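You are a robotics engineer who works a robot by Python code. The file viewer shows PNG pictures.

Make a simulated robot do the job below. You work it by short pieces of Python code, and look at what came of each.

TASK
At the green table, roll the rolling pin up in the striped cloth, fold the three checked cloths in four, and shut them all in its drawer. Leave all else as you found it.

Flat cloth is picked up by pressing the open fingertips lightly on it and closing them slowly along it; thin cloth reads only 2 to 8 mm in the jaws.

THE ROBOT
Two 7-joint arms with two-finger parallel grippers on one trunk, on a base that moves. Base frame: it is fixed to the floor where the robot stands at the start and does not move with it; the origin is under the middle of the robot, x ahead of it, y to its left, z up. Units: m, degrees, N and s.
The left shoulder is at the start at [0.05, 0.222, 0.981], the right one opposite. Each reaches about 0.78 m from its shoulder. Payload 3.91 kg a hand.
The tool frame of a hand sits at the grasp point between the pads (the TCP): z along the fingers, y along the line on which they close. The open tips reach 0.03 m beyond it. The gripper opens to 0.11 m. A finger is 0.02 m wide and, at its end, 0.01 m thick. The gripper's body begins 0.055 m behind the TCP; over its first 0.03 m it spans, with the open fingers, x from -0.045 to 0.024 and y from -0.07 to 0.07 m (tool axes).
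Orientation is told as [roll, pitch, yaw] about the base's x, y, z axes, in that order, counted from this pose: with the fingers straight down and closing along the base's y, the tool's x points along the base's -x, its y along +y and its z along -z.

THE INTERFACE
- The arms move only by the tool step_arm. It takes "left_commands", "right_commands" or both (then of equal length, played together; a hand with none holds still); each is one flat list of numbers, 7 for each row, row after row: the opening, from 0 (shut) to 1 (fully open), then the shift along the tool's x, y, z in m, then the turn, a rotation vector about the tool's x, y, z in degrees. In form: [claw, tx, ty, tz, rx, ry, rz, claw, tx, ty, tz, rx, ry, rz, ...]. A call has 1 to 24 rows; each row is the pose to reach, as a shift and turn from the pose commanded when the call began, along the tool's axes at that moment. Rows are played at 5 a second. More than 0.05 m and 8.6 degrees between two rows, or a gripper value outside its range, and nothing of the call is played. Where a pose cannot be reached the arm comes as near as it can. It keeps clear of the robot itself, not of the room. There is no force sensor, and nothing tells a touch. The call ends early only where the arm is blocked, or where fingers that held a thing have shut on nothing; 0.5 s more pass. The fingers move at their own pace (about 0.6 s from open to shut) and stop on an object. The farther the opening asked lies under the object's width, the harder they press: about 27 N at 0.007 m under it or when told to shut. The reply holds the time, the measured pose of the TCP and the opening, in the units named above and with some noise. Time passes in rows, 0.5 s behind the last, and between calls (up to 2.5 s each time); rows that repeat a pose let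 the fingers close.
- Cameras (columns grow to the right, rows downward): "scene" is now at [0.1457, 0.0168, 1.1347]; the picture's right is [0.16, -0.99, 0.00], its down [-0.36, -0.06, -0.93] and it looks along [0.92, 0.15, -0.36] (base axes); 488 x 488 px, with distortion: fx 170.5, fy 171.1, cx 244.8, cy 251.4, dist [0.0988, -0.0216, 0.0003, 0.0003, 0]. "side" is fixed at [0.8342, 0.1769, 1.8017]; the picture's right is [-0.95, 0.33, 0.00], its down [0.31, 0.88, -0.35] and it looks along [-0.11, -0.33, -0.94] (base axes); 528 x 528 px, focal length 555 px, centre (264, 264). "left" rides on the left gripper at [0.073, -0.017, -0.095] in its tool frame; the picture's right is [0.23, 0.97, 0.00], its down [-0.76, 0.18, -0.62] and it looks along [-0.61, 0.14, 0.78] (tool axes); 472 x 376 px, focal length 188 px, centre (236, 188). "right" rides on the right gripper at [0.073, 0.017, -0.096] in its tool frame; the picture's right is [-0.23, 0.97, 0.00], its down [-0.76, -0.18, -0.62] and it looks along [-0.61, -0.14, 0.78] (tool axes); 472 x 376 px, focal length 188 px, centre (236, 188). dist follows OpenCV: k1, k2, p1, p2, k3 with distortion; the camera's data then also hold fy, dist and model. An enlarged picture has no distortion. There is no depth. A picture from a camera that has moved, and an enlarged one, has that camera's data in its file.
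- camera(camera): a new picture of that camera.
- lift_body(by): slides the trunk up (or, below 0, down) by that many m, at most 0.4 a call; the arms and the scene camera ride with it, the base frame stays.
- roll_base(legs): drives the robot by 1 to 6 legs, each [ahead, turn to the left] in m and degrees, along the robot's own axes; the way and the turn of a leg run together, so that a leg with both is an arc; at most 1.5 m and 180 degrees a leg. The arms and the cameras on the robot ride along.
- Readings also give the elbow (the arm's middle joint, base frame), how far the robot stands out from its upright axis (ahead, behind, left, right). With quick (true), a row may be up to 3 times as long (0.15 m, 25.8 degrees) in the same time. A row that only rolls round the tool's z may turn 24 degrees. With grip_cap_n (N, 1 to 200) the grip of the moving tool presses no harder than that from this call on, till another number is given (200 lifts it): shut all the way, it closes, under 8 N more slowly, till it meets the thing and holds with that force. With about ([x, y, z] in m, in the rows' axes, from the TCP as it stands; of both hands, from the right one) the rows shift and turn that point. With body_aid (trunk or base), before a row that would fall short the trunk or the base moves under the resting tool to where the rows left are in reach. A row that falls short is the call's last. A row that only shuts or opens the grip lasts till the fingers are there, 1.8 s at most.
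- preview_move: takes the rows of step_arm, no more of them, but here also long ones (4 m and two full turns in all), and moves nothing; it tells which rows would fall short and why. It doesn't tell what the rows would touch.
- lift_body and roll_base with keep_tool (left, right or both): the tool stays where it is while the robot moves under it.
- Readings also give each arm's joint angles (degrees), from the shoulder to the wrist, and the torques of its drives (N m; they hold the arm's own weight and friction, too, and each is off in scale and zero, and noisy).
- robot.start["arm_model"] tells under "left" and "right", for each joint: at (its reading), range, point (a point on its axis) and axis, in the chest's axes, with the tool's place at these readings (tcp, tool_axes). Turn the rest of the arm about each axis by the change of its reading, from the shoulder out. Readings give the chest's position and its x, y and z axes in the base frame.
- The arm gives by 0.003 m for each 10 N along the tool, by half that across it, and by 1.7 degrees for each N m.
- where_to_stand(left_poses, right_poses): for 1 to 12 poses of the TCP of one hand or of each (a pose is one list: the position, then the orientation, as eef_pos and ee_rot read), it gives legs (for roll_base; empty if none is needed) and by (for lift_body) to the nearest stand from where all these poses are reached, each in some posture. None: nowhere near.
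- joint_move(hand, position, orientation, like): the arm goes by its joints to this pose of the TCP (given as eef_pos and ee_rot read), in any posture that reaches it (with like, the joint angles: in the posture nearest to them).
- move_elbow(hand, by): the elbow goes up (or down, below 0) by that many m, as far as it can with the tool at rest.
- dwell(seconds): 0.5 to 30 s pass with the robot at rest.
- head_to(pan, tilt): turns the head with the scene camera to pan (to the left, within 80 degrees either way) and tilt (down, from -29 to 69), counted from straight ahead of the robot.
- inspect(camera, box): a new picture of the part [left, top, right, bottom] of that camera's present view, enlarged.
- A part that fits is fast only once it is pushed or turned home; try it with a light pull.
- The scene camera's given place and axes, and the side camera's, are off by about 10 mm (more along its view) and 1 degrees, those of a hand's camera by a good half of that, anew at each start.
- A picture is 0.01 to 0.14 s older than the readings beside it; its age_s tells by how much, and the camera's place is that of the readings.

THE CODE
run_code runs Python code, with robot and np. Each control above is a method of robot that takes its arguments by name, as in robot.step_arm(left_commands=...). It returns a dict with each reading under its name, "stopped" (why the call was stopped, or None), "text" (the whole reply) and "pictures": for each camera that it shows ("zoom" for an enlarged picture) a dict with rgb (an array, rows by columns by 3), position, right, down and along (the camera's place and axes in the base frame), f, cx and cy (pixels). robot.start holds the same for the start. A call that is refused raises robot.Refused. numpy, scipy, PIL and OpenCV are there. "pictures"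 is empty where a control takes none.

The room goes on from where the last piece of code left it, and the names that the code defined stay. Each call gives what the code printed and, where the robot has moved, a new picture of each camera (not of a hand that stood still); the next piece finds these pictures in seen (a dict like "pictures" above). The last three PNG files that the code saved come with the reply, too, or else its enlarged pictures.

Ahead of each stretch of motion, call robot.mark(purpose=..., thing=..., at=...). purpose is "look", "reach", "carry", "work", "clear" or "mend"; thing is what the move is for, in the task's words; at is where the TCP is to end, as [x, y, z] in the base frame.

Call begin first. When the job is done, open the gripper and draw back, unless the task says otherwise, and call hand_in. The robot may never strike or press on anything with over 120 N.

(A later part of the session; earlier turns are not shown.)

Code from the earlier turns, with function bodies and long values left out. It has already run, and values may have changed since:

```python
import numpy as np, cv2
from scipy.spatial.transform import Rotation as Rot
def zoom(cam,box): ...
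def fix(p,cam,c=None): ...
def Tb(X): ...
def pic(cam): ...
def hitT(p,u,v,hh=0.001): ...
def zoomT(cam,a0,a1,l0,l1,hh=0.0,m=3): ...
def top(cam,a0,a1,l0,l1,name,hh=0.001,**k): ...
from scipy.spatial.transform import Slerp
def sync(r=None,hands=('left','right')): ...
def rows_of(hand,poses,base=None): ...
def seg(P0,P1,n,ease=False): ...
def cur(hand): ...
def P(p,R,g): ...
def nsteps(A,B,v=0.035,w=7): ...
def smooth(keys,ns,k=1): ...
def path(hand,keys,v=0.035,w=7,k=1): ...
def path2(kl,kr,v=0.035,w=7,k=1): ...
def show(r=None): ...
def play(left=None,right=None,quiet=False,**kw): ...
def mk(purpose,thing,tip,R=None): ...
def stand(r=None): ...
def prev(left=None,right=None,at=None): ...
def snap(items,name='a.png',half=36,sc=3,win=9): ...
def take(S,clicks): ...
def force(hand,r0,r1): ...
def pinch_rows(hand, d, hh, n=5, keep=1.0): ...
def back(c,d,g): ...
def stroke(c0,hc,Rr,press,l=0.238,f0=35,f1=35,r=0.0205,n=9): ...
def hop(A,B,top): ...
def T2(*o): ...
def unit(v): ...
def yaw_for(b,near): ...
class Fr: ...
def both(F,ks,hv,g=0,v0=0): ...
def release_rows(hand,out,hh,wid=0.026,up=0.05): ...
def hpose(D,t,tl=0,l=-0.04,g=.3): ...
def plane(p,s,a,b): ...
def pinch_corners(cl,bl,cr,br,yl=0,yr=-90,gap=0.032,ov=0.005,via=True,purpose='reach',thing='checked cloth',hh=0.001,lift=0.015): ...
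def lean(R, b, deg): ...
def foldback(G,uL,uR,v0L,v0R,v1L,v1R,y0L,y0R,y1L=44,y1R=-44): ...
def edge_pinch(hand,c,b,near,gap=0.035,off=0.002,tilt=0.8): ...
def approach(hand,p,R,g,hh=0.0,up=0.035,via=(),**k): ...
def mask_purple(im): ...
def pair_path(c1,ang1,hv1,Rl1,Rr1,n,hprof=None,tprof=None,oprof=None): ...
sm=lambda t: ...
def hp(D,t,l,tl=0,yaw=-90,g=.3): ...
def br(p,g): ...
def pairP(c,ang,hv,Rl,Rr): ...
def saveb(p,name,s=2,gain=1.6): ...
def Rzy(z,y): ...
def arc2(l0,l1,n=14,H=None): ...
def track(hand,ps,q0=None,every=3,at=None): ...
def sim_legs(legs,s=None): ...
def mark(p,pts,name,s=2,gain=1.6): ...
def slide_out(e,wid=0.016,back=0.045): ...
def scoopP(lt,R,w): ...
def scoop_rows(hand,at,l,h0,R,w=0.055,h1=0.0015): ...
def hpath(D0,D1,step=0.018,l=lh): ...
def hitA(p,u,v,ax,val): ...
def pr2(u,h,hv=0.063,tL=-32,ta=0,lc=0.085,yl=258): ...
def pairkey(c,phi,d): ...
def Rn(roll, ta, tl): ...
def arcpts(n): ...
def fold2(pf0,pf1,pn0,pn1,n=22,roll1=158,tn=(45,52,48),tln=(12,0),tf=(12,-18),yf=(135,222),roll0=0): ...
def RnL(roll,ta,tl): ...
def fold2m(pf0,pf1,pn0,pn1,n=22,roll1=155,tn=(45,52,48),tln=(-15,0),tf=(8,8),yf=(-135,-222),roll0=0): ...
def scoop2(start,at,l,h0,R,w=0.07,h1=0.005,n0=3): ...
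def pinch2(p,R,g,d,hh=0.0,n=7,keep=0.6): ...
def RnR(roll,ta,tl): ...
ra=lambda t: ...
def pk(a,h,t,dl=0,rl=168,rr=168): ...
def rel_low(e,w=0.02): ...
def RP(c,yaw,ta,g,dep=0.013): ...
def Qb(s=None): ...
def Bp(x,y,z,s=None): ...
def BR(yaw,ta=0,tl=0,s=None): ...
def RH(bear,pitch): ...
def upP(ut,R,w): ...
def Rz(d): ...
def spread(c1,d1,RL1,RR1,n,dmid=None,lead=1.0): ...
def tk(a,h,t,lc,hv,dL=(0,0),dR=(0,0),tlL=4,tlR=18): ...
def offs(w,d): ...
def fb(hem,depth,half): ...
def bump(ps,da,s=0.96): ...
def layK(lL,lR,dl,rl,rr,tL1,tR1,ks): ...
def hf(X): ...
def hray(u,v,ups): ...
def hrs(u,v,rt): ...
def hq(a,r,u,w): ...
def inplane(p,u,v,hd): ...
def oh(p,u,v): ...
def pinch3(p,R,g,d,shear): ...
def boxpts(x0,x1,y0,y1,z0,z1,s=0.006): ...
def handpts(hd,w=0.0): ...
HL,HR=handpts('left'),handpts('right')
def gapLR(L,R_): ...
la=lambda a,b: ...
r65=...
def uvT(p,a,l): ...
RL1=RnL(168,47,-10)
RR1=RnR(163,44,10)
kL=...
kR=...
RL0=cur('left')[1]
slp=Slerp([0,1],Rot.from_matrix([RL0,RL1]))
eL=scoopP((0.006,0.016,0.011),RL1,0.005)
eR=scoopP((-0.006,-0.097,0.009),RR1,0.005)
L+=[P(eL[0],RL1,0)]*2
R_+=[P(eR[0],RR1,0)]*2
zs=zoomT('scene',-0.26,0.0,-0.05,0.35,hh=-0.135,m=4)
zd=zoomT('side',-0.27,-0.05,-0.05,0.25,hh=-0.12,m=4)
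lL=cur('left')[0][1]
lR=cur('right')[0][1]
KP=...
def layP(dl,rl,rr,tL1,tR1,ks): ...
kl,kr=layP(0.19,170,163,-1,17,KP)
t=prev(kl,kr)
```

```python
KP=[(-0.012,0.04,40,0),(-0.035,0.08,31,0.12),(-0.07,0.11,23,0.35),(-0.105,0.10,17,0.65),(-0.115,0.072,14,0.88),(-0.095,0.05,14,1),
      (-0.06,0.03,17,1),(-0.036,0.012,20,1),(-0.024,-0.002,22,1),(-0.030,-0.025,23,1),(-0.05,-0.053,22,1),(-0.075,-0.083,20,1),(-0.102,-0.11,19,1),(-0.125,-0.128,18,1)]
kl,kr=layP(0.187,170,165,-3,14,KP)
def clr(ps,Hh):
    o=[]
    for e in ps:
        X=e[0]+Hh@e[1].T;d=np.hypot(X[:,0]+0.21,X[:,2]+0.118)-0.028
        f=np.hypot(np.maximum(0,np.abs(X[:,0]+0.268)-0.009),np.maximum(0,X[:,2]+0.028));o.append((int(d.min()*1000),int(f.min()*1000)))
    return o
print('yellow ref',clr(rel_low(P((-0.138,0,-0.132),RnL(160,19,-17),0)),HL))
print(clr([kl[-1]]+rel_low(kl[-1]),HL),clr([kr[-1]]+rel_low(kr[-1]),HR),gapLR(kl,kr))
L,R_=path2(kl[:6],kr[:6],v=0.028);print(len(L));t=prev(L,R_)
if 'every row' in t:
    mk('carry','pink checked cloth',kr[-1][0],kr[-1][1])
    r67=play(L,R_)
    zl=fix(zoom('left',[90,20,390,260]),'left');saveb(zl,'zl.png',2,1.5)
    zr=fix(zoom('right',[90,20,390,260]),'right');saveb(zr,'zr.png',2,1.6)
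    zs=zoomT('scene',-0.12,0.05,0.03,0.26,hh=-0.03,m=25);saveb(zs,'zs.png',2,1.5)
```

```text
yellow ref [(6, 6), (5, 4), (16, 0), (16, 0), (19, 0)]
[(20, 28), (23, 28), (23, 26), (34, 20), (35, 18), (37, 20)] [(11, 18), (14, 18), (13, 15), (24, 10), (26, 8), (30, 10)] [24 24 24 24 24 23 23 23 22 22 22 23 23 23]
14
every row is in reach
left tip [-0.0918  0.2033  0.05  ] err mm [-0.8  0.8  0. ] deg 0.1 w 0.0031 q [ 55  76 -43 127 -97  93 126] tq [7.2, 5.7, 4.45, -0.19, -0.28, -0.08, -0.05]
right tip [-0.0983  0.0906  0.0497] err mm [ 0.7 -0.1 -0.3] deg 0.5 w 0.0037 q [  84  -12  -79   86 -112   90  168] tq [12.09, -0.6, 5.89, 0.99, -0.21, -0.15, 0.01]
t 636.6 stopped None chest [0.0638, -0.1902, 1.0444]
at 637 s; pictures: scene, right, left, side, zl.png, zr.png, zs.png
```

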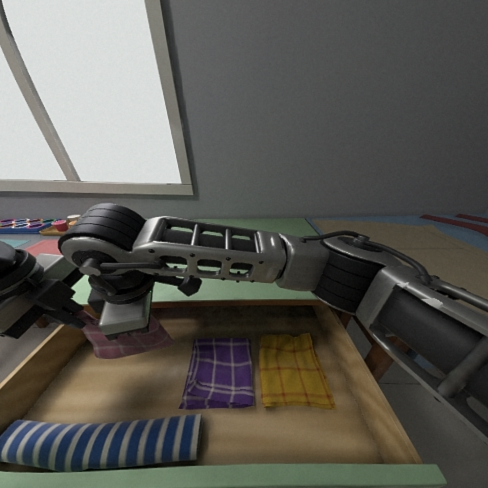

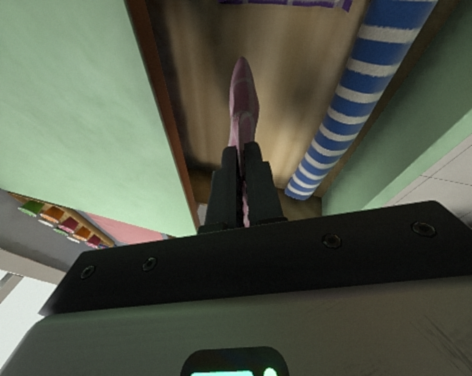

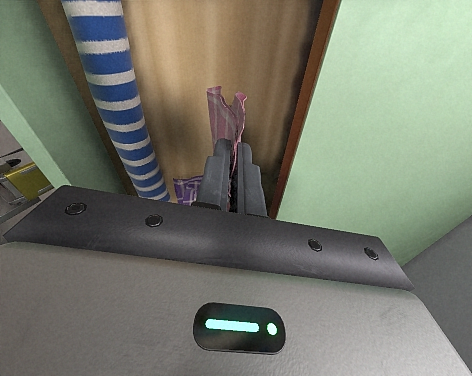

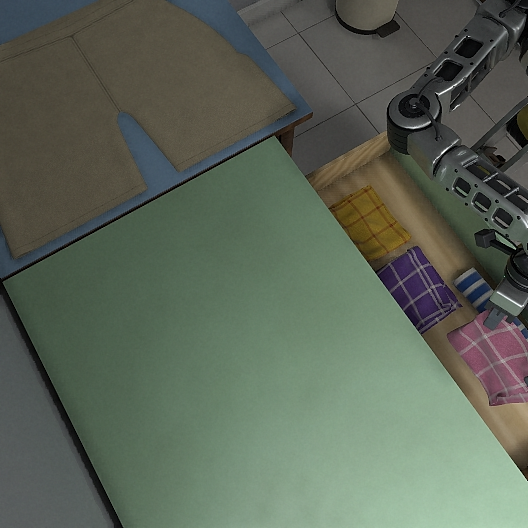

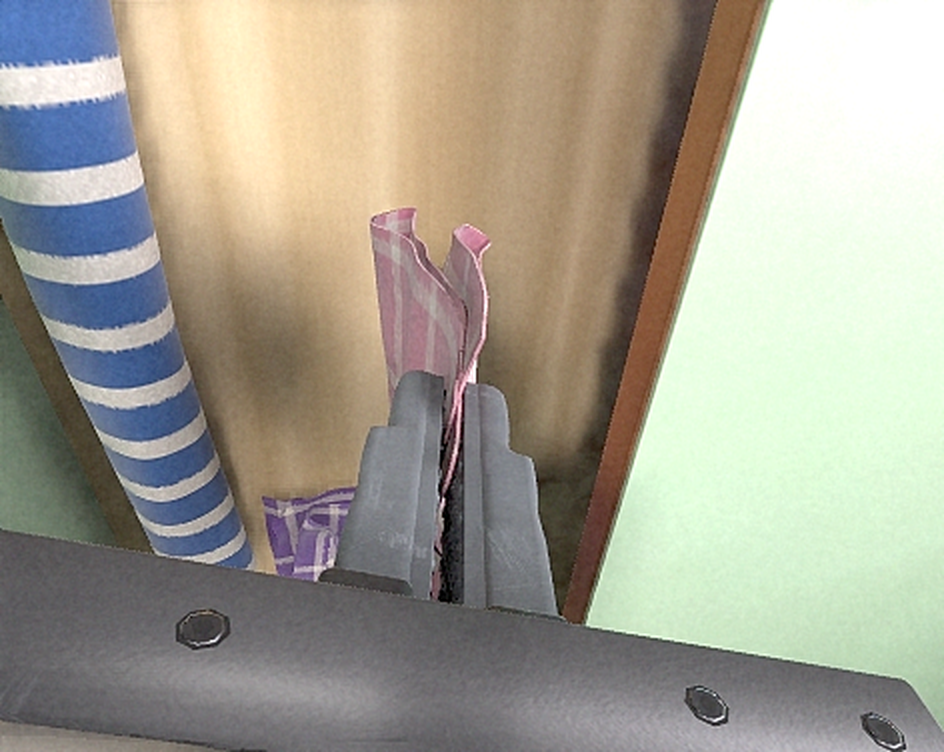

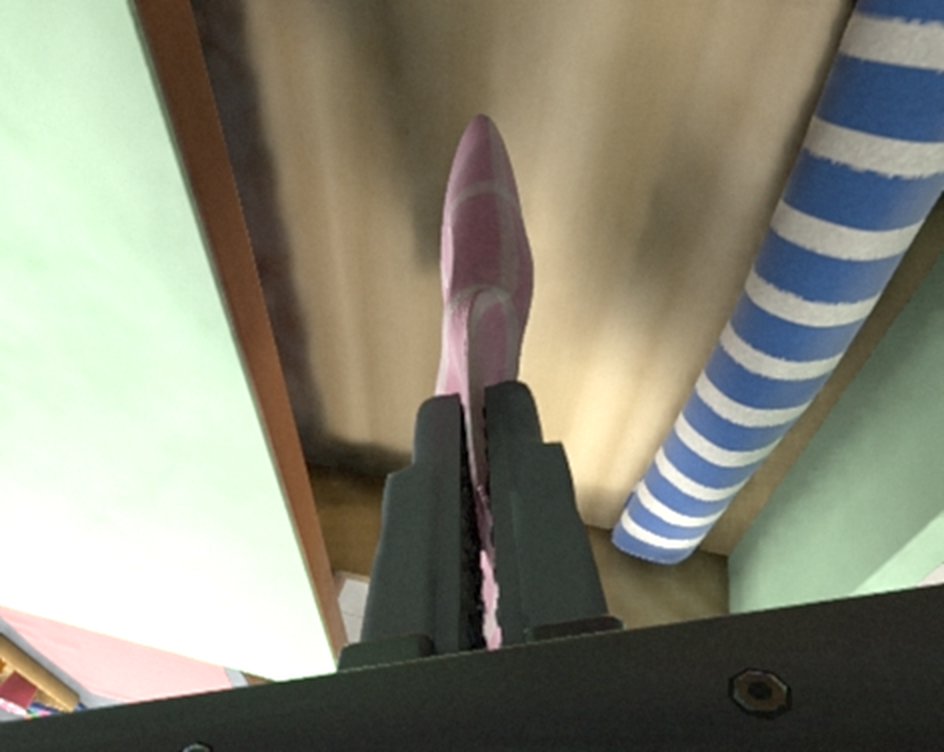

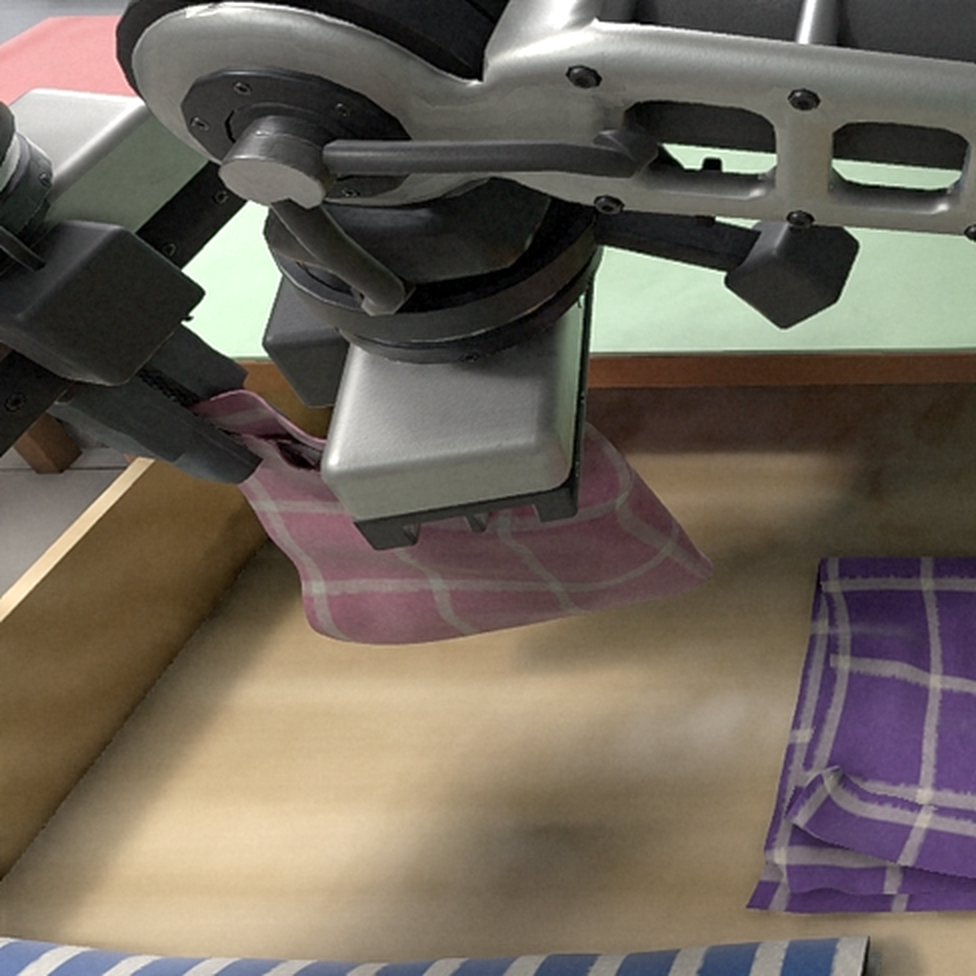

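```python
print('tube bottom',T2((zr,2,483,115),(zs,2,712,572)),'base corner',hitT(zl,385/2,213/2,-0.075),'top corner',hitT(zl,475/2,228/2,-0.065))
KP2=KP[:6]+[(-0.06,0.03,17,1),(-0.036,0.012,20,1),(-0.024,-0.003,23,1),(-0.034,-0.022,24,1),(-0.056,-0.048,23,1),(-0.079,-0.08,21,1),(-0.103,-0.109,19,1),(-0.125,-0.128,18,1)]
kl,kr=layP(0.187,170,165,-3,14,KP2)
L,R_=path2(kl[6:],kr[6:],v=0.022);print(len(L));t=prev(L,R_)
if 'every row' in t:
    r68=play(L,R_);print(Tb(r68['left_elbow']),Tb(r68['right_elbow']))
    zl=fix(zoom('left',[90,20,390,260]),'left');saveb(zl,'zl.png',2,1.7)
    zr=fix(zoom('right',[90,20,390,260]),'right');saveb(zr,'zr.png',2,1.9)
```

```text
tube bottom (array([-0.0697,  0.0646, -0.065 ]), [0.0003, 0.0003]) base corner [-0.0892  0.2166 -0.075 ] top corner [-0.0559  0.2135 -0.065 ]
15
every row is in reach
left tip [-0.1215  0.2026 -0.1266] err mm [-0.5  0.1  1.4] deg 0.5 w 0.0031 q [  27   80  -57  128 -129   60  134] tq [3.82, 10.24, 2.92, 1.41, -0.1, 0.01, -0.05]
right tip [-0.1281  0.0908 -0.1284] err mm [ 0.9  0.1 -0.4] deg 0.1 w 0.0041 q [  60  -10  -93   86 -139   79  172] tq [10.76, -3.69, 4.86, 2.59, -0.23, -0.07, 0.12]
t 640.6 stopped None chest [0.0638, -0.1902, 1.0445]
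[-0.3844  0.41    0.17  ] [-0.1719 -0.25    0.082 ]
at 641 s; pictures: scene, right, left, side, zl.png, zr.png
```

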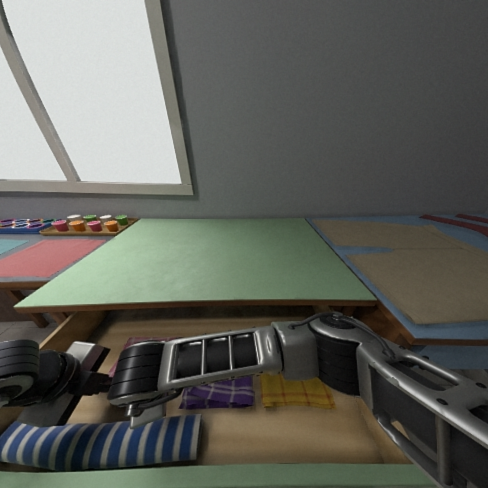

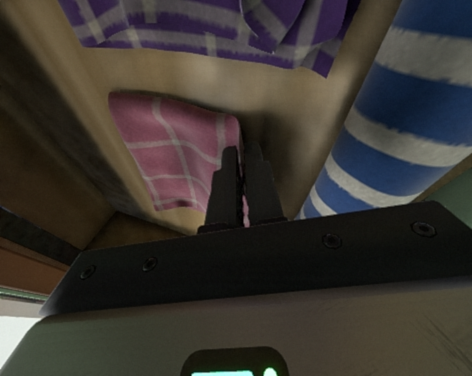

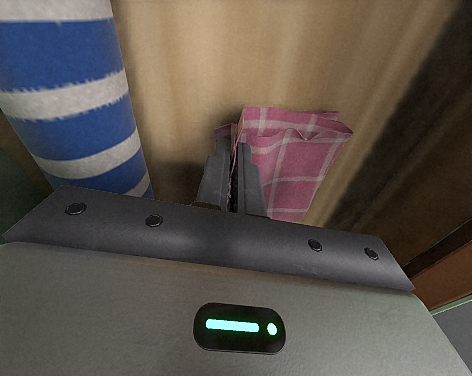

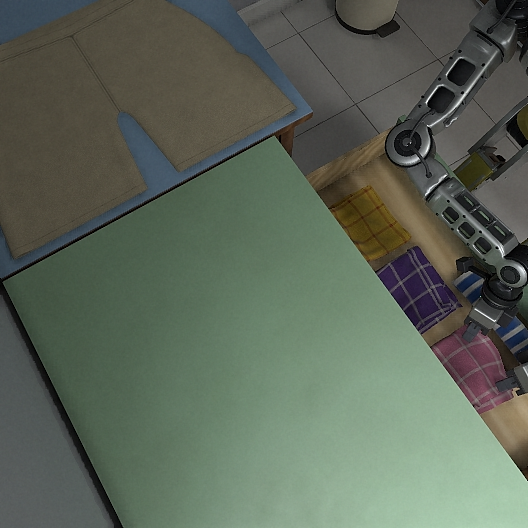

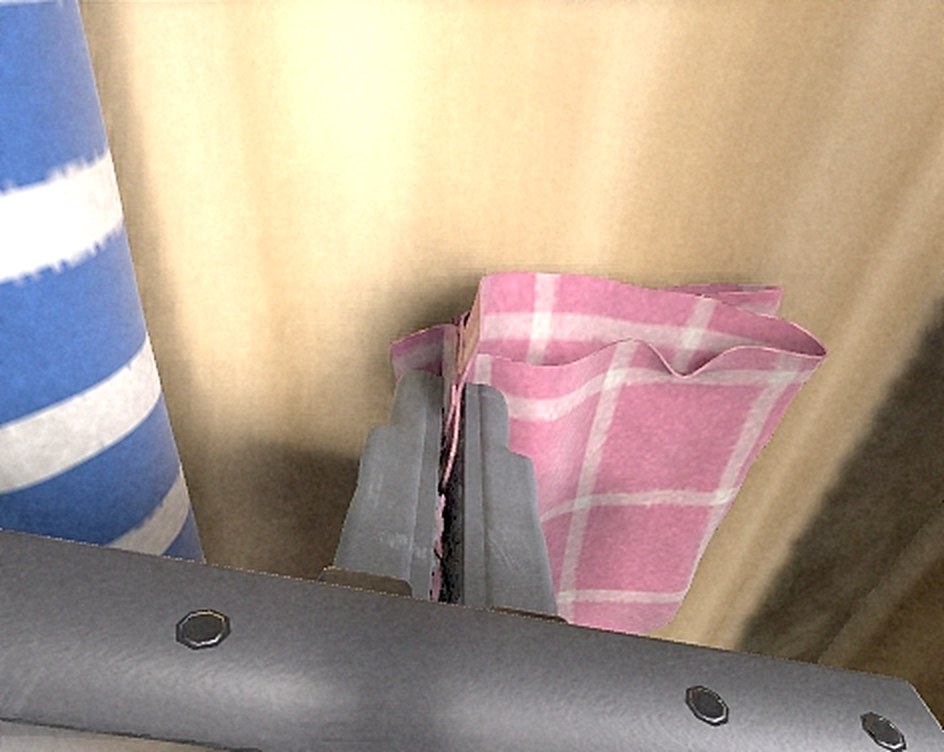

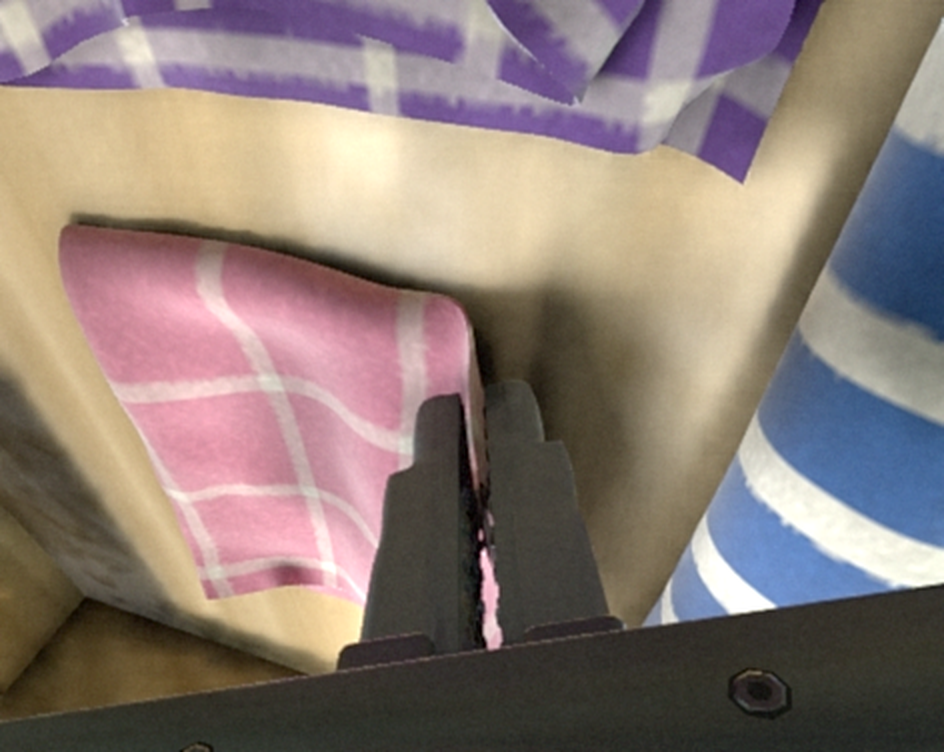

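```python
zl2=fix(zoom('left',[195,90,285,162]),'left');saveb(zl2,'zl2.png',2,2.0)
print('loop end',[np.round(hitT(zl,392/2,345/2,h_),4) for h_ in(-0.143,-0.137,-0.13)])
print('base far',[np.round(hitT(zl,780/2,288/2,h_),4) for h_ in(-0.143,-0.137)],'top far',[np.round(hitT(zl,826/2,353/2,h_),4) for h_ in(-0.137,-0.128)])
print('tube far',hitT(zr,62/2,232/2,-0.138))
zd=zoomT('side',-0.17,0.0,0.05,0.26,hh=-0.135,m=4);saveb(zd,'zd.png',2,1.5)
```

```text
loop end [array([-0.1309,  0.2132, -0.143 ]), array([-0.1322,  0.216 , -0.137 ]), array([-0.1337,  0.2194, -0.13  ])]
base far [array([-0.0164,  0.2202, -0.143 ]), array([-0.0227,  0.2228, -0.137 ])] top far [array([ 0.0062,  0.2009, -0.137 ]), array([-0.0053,  0.2063, -0.128 ])]
tube far [-0.0139  0.071  -0.138 ]
at 641 s; pictures: zl2.png, zd.png
```

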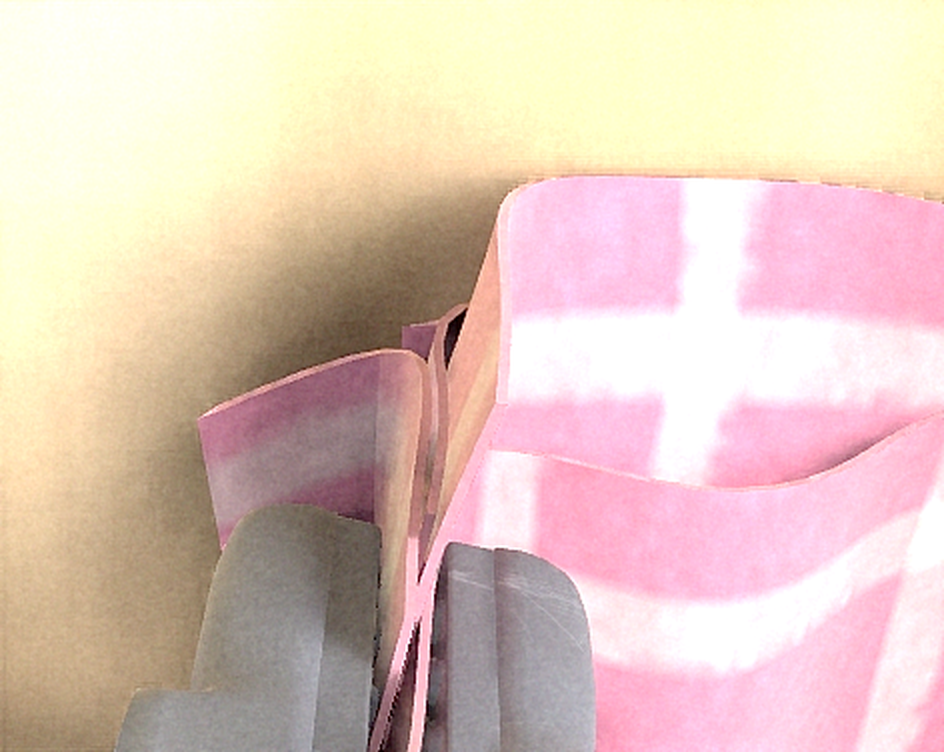

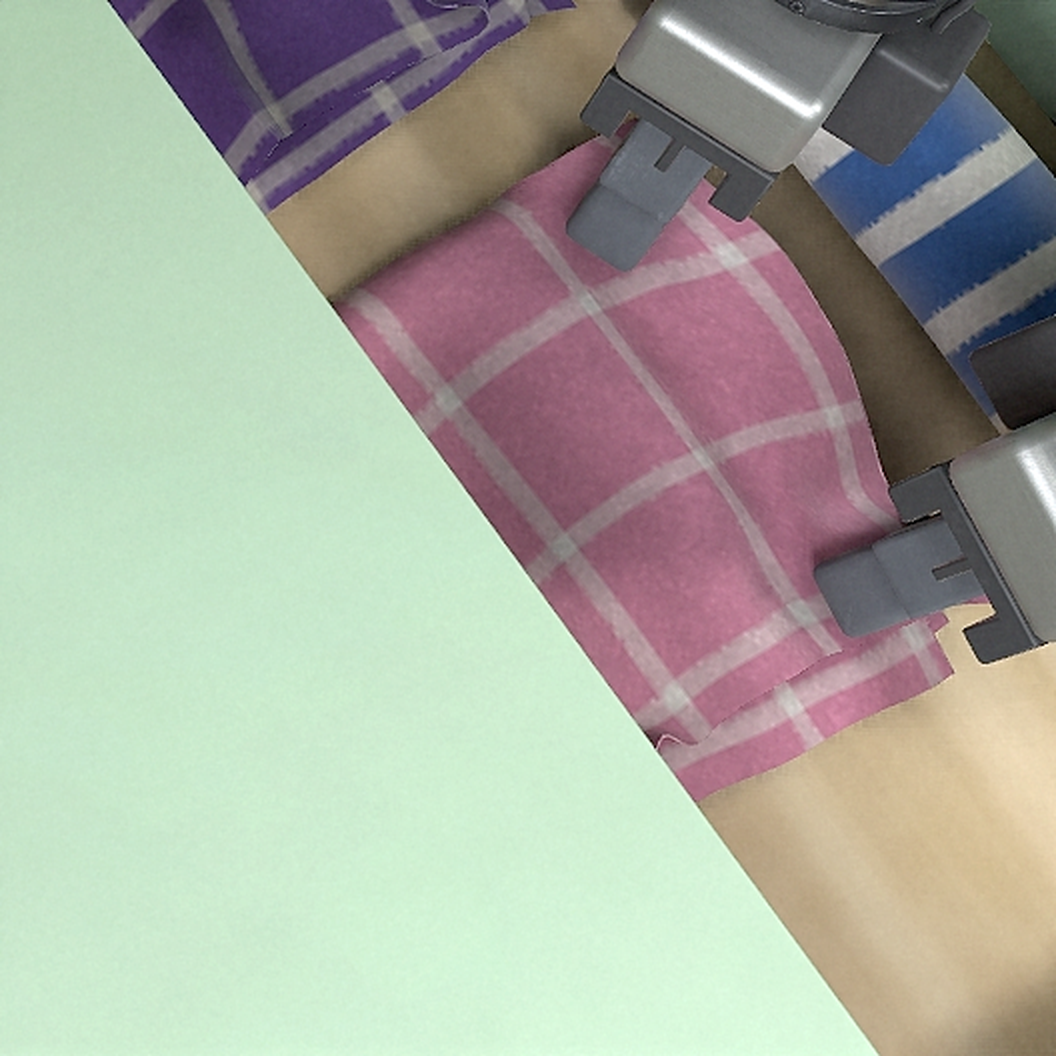

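```python
eL=cur('left');eR=cur('right')
gL=P((-0.139,eL[0][1]+0.001,-0.128),RnL(170,17,-3),0);gR=P((-0.133,eR[0][1],-0.128),eR[1],0)
print(clr([gL]+rel_low(gL),HL),clr([gR]+rel_low(gR),HR),gapLR([gL],[gR]))
L=seg(eL,gL,4,True);R_=seg(eR,gR,4,True)
r69=play(L,R_)
zl2=fix(zoom('left',[195,85,345,205]),'left');saveb(zl2,'zl2.png',2,1.6)
```

```text
[(23, 12), (24, 12), (21, 9), (19, 4), (18, 3), (23, 6)] [(12, 14), (15, 14), (14, 11), (24, 6), (23, 5), (26, 6)] [22]
left tip [-0.1394  0.2032 -0.1266] err mm [-0.4 -0.3  1.4] deg 0.4 w 0.0034 q [  26   82  -57  131 -130   59  136] tq [3.57, 10.91, 2.86, 1.18, -0.08, 0.26, -0.12]
right tip [-0.1324  0.0904 -0.128 ] err mm [ 0.6 -0.4  0. ] deg 0.1 w 0.0037 q [  60  -10  -94   87 -139   79  173] tq [10.36, -4.05, 5.15, 2.4, -0.25, 0.19, 0.07]
t 641.7 stopped None chest [0.0637, -0.1903, 1.0444]
at 642 s; pictures: scene, right, left, side, zl2.png
```

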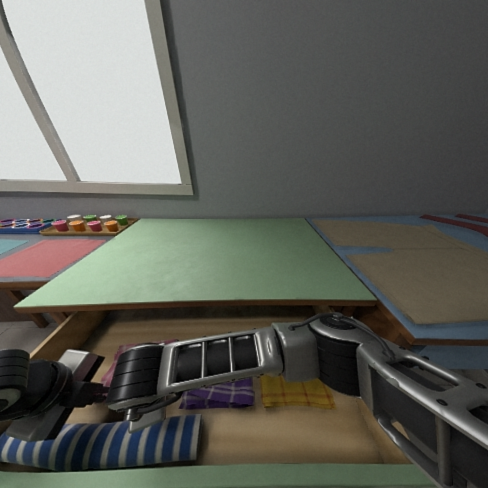

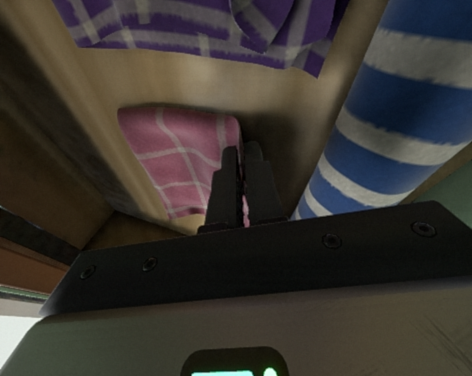

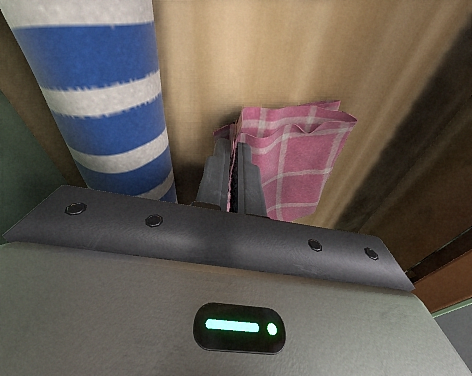

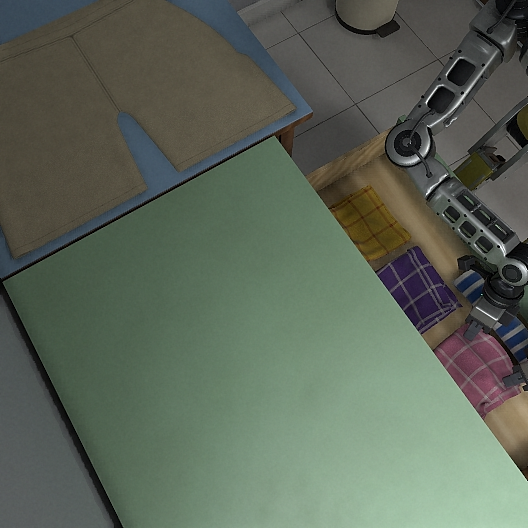

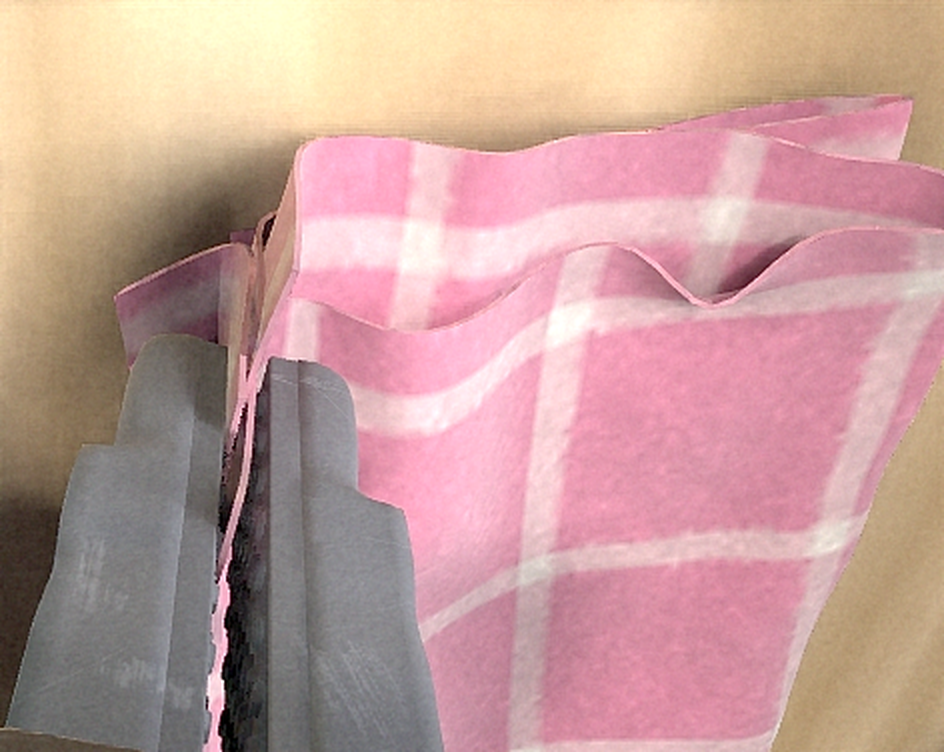

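```python
zd=zoomT('side',-0.18,-0.07,-0.14,0.05,hh=-0.137,m=3);saveb(zd,'zd.png',2,2.0)
zr=fix(zoom('right',[190,0,380,110]),'right');saveb(zr,'zr.png',2,2.6)
zs=zoomT('scene',-0.18,-0.08,-0.14,0.05,hh=-0.137,m=3);saveb(zs,'zs.png',2,2.0)
```

```text
at 642 s; pictures: zd.png, zr.png, zs.png
```

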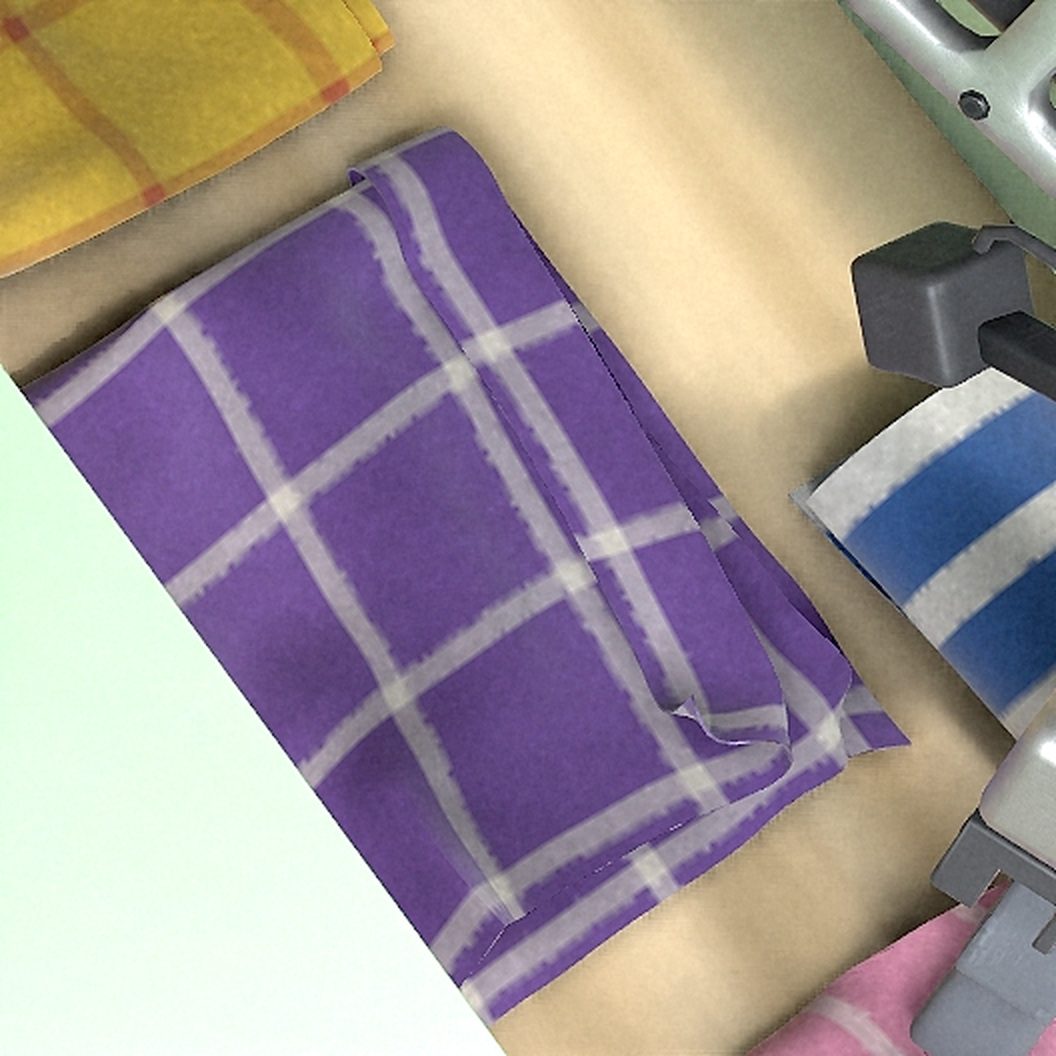

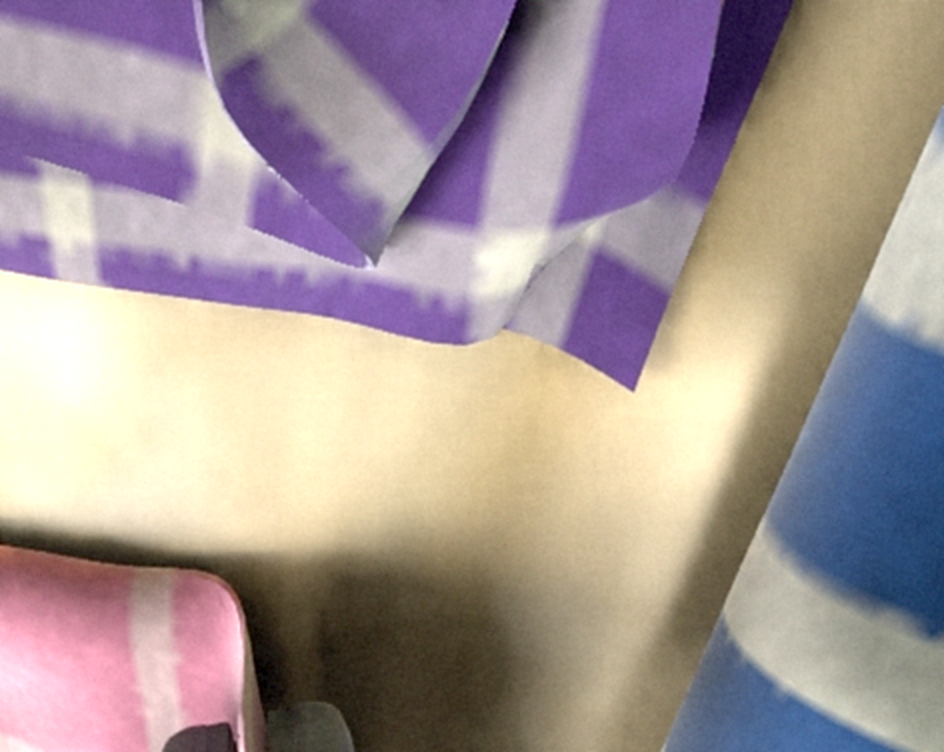

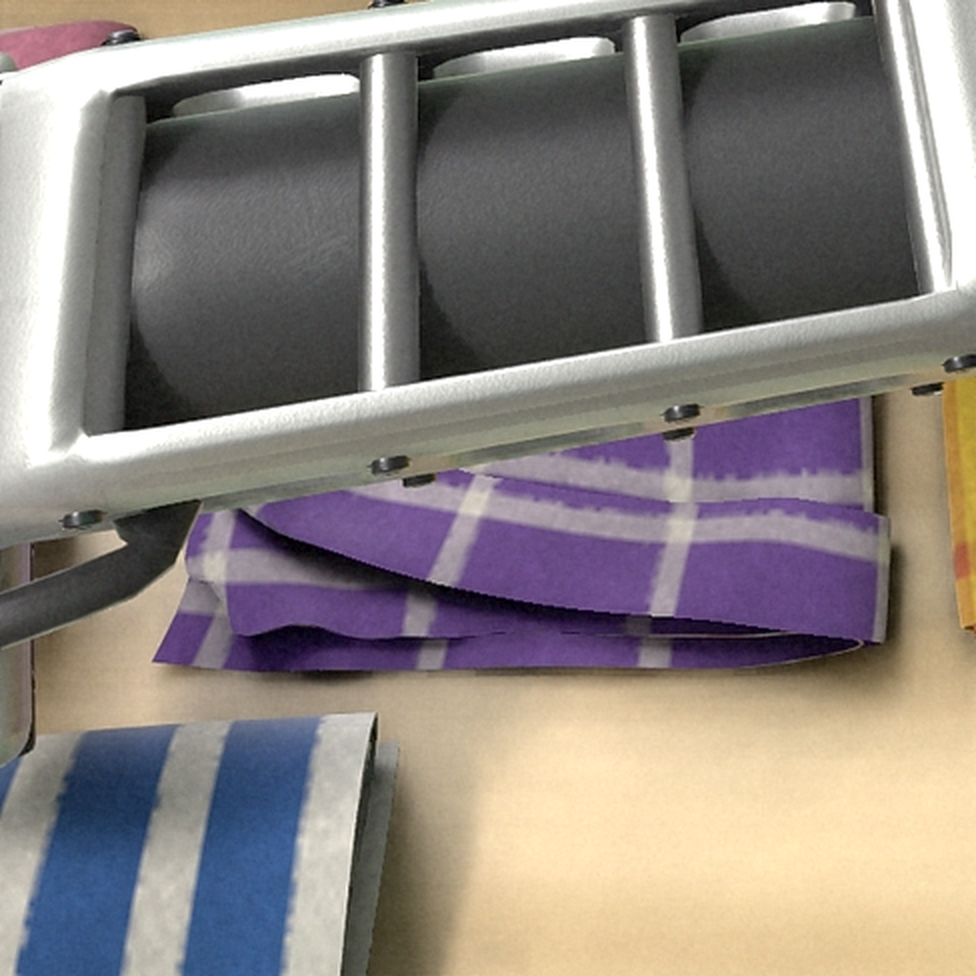

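```python
def rel2(e,w=0.02):
    p,R,_=e;up=R[:,1]*np.sign(R[2,1]);z=R[:,2]
    return [P(p,R,0.012/0.11),P(p-up*0.003,R,w/0.11),P(p-up*0.004-z*0.012,R,w/0.11),P(p-up*0.003-z*0.028,R,w/0.11),P(p-up*0.0-z*0.048,R,w/0.11)]
L=rel2(cur('left'));R_=rel2(cur('right'))
print([np.round(hitT(zd,692/2,697/2,h_),4) for h_ in(-0.13,-0.12,-0.11)])
Rq=RnR(172,6,8)
kl=[L[-1],P((-0.15,0.225,0.0),RnL(165,16,-3),0.3),P((-0.13,0.27,0.10),RnL(150,18,-3),0.6)]
kr=[R_[-1],P((-0.14,0.055,-0.066),RnR(168,11,11),0.24),P((-0.127,0.008,-0.075),Rq,0.26)]
ns=[max(nsteps(a,b_,0.035,7),nsteps(c,d,0.03,7)) for a,b_,c,d in zip(kl[:-1],kl[1:],kr[:-1],kr[1:])]
L2=smooth(kl,ns);R2=smooth(kr,ns)
print(clr(L+L2,HL),clr(R_+R2,HR),gapLR(L+L2,R_+R2))
track('left',L+L2,every=4);track('right',R_+R2+[P((-0.127,0.008,-0.132),Rq,0),P((-0.168,0.02,-0.13),RnR(172,3,8),0)],every=3);t=prev(L+L2,R_+R2)
```

```text
[array([-0.1281,  0.0049, -0.13  ]), array([-0.1237,  0.0055, -0.12  ]), array([-0.1193,  0.0061, -0.11  ])]
[(23, 12), (20, 9), (19, 5), (20, 6), (26, 9), (46, 34), (70, 61), (95, 88), (120, 111), (145, 128), (170, 147), (195, 168)] [(12, 14), (11, 11), (22, 7), (25, 6), (29, 9), (35, 20), (41, 31), (46, 41), (48, 46), (50, 49), (51, 53), (53, 58)] [ 22  23  27  32  36  50  67  87 108 136 166 188]
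0 [  26.   82.  -57.  131. -130.   59.  135.] 0.0 elbow [-0.39   0.412  0.179] wrist [-0.203  0.215  0.082]
4 [  29.   89.  -54.  138. -122.   61.  135.] 0.0 elbow [-0.406  0.418  0.215] wrist [-0.217  0.218  0.128]
8 [ 40. 100. -42. 137. -94.  69. 113.] 0.0 elbow [-0.44   0.415  0.267] wrist [-0.207  0.248  0.236]
11 [ 47. 102. -33. 129. -81.  79.  91.] 0.0 elbow [-0.453  0.413  0.274] wrist [-0.198  0.282  0.309]
0 [  57.  -10.  -91.   87. -142.   81.  171.] 0.0 elbow [-0.18 -0.25  0.07] wrist [-0.199  0.038  0.075]
3 [  56.   -9.  -88.   93. -143.   87.  171.] 0.0 elbow [-0.181 -0.255  0.067] wrist [-0.21  0.03  0.1 ]
6 [  58.   -8.  -81.   96. -136.   94.  170.] 0.0 elbow [-0.174 -0.263  0.073] wrist [-0.192  0.018  0.138]
9 [  58.   -4.  -77.   97. -131.   97.  170.] 0.0 elbow [-0.171 -0.284  0.072] wrist [-0.166 -0.005  0.144]
12 [  53.    1.  -80.   93. -133.   91.  167.] 0.0 elbow [-0.184 -0.307  0.048] wrist [-0.15  -0.023  0.085]
13 [  49.   -2.  -80.   96. -134.   95.  171.] 0.0 elbow [-0.196 -0.294  0.035] wrist [-0.179 -0.011  0.088]
every row is in reach
at 642 s; pictures: scene, side
```

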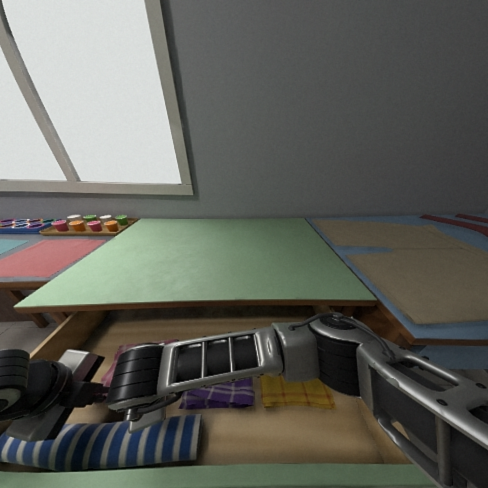

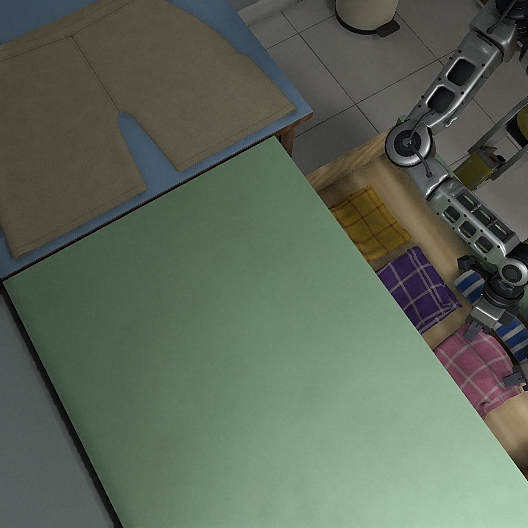

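```python
Rq=RnL(174,6,-6)
def pushP(D,t,l=-0.09,h=-0.06,tl=8,g=0.0):
    R=RnR(172,t,tl);up=R[:,1]*np.sign(R[0,1]) if t<45 else R[:,1]*np.sign(R[2,1])
    return P(np.array([0.020-D,l,h])-up*0.009,R,g)
kl=[L[-1],P((-0.148,0.19,-0.055),RnL(171,14,-3),0.24),P((-0.135,0.09,-0.05),RnL(173,10,-5),0.25),P((-0.126,0.012,-0.075),Rq,0.26)]
kr=[R_[-1],P((-0.15,0.04,-0.035),RnR(166,14,13),0.16),P((-0.20,-0.07,0.02),RnR(170,8,10),0.06),P((-0.275,-0.12,0.02),RnR(172,4,8),0.0)]
ns=[max(nsteps(a,b_,0.032,7),nsteps(c,d,0.032,7)) for a,b_,c,d in zip(kl[:-1],kl[1:],kr[:-1],kr[1:])]
L2=smooth(kl,ns);R2=smooth(kr,ns)
print(clr(L+L2,HL),clr(R_+R2,HR),gapLR(L+L2,R_+R2))
track('left',L+L2+[P((-0.127,0.008,-0.132),Rq,0),P((-0.168,0.02,-0.13),RnL(174,3,-6),0)],every=3)
PP=[P((-0.297,-0.12,-0.01),RnR(172,4,8),0),P((-0.297,-0.12,-0.055),RnR(172,4,8),0)]+[pushP(D,t,-0.12) for D,t in((0.297,5),(0.25,8),(0.2,13),(0.15,20),(0.1,30),(0.05,43),(0,54))]
track('right',R_+R2+PP,every=2);t=prev(L+L2,R_+R2);t=prev(right=R_+R2+PP)
```

```text
[(23, 12), (20, 9), (19, 5), (20, 6), (26, 9), (37, 25), (47, 38), (52, 45), (54, 49), (57, 53), (60, 57), (61, 60), (59, 60), (56, 59), (54, 59)] [(12, 14), (11, 11), (22, 7), (25, 6), (29, 9), (45, 33), (61, 54), (70, 66), (77, 76), (85, 69), (95, 66), (103, 61), (109, 50), (112, 45), (119, 46)] [22 23 27 32 36 48 58 65 70 75 81 85 84 83 82]
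0 [  26.   82.  -57.  131. -130.   59.  135.] 0.0 elbow [-0.39   0.412  0.179] wrist [-0.203  0.215  0.082]
3 [  27.   87.  -56.  135. -126.   60.  136.] 0.0 elbow [-0.401  0.416  0.202] wrist [-0.214  0.217  0.108]
6 [  34.   84.  -50.  138. -115.   72.  136.] 0.0 elbow [-0.389  0.414  0.195] wrist [-0.201  0.199  0.155]
9 [  40.   68.  -51.  137. -116.   87.  144.] 0.0 elbow [-0.335  0.391  0.139] wrist [-0.184  0.146  0.163]
12 [  45.   51.  -56.  133. -119.   97.  152.] 0.0 elbow [-0.277  0.343  0.093] wrist [-0.165  0.084  0.158]
15 [  41.   39.  -66.  121. -130.   92.  154.] 0.0 elbow [-0.26   0.295  0.05 ] wrist [-0.15   0.031  0.086]
16 [  38.   44.  -66.  128. -128.   93.  157.] 0.0 elbow [-0.277  0.312  0.052] wrist [-0.18   0.043  0.088]
0 [  57.  -10.  -91.   87. -142.   81.  171.] 0.0 elbow [-0.18 -0.25  0.07] wrist [-0.199  0.038  0.075]
2 [  56.  -10.  -90.   90. -143.   84.  171.] 0.0 elbow [-0.182 -0.253  0.066] wrist [-0.206  0.034  0.085]
4 [  57.   -9.  -85.   96. -142.   91.  171.] 0.0 elbow [-0.178 -0.256  0.069] wrist [-0.213  0.026  0.119]
6 [  58.   -5.  -77.  105. -135.  100.  171.] 0.0 elbow [-0.169 -0.281  0.075] wrist [-0.204 -0.01   0.17 ]
8 [  53.   -2.  -69.  115. -134.  112.  171.] 0.0 elbow [-0.182 -0.296  0.053] wrist [-0.213 -0.049  0.198]
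9 [  52.    1.  -66.  120. -131.  114.  171.] 7.7 elbow [-0.183 -0.312  0.049] wrist [-0.214 -0.073  0.207]
10 [  52.    6.  -64.  124. -126.  114.  171.] 18.5 elbow [-0.182 -0.334  0.051] wrist [-0.213 -0.098  0.215]
11 [  51.   10.  -61.  129. -122.  114.  171.] 29.2 elbow [-0.185 -0.356  0.049] wrist [-0.215 -0.124  0.219]
12 [  49.   13.  -59.  134. -120.  114.  171.] 40.7 elbow [-0.195 -0.375  0.041] wrist [-0.225 -0.148  0.217]
13 [  45.   17.  -57.  140. -119.  114.  171.] 51.8 elbow [-0.212 -0.394  0.028] wrist [-0.24  -0.172  0.21 ]
14 [  42.   20.  -56.  143. -116.  114.  171.] 62.3 elbow [-0.224 -0.409  0.02 ] wrist [-0.247 -0.188  0.205]
15 [  35.   19.  -61.  143. -126.  114.  171.] 59.6 elbow [-0.251 -0.403 -0.004] wrist [-0.264 -0.175  0.173]
16 [  27.   19.  -68.  143. -140.  114.  171.] 35.3 elbow [-0.284 -0.405 -0.025] wrist [-0.289 -0.168  0.139]
17 [  28.   20.  -68.  143. -142.  114.  171.] 28.1 elbow [-0.282 -0.408 -0.023] wrist [-0.289 -0.169  0.138]
18 [  35.   20.  -67.  140. -140.  114.  171.] 13.3 elbow [-0.254 -0.408 -0.005] wrist [-0.264 -0.163  0.147]
20 [  42.   21.  -67.  130. -147.  108.  163.] 0.0 elbow [-0.225 -0.414  0.022] wrist [-0.213 -0.152  0.142]
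22 [  58.   27.  -87.  121. -163.   87.  171.] 1.1 elbow [-0.188 -0.44   0.083] wrist [-0.184 -0.152  0.094]
23 [  66.   26.  -93.  113. -163.   78.  171.] 25.0 elbow [-0.171 -0.438  0.113] wrist [-0.143 -0.152  0.084]
right hand would fall short: row 11, 12, 13, 14, 15 (row 11: joint 6, 7 at its end (1 is at the shoulder); short by 0.028 m and 2.0 degrees; another posture of the arm reaches the last pose; with body_aid the robot looks for a place from which the rows are in reach)
right hand would fall short: row 11, 12, 13, 14, 15, 16, 17, 18, 19, 24 (row 11: joint 6, 7 at its end (1 is at the shoulder); short by 0.028 m and 2.0 degrees; another posture of the arm reaches the last pose; with body_aid the robot looks for a place from which the rows are in reach)
at 642 s; pictures: scene, side
```

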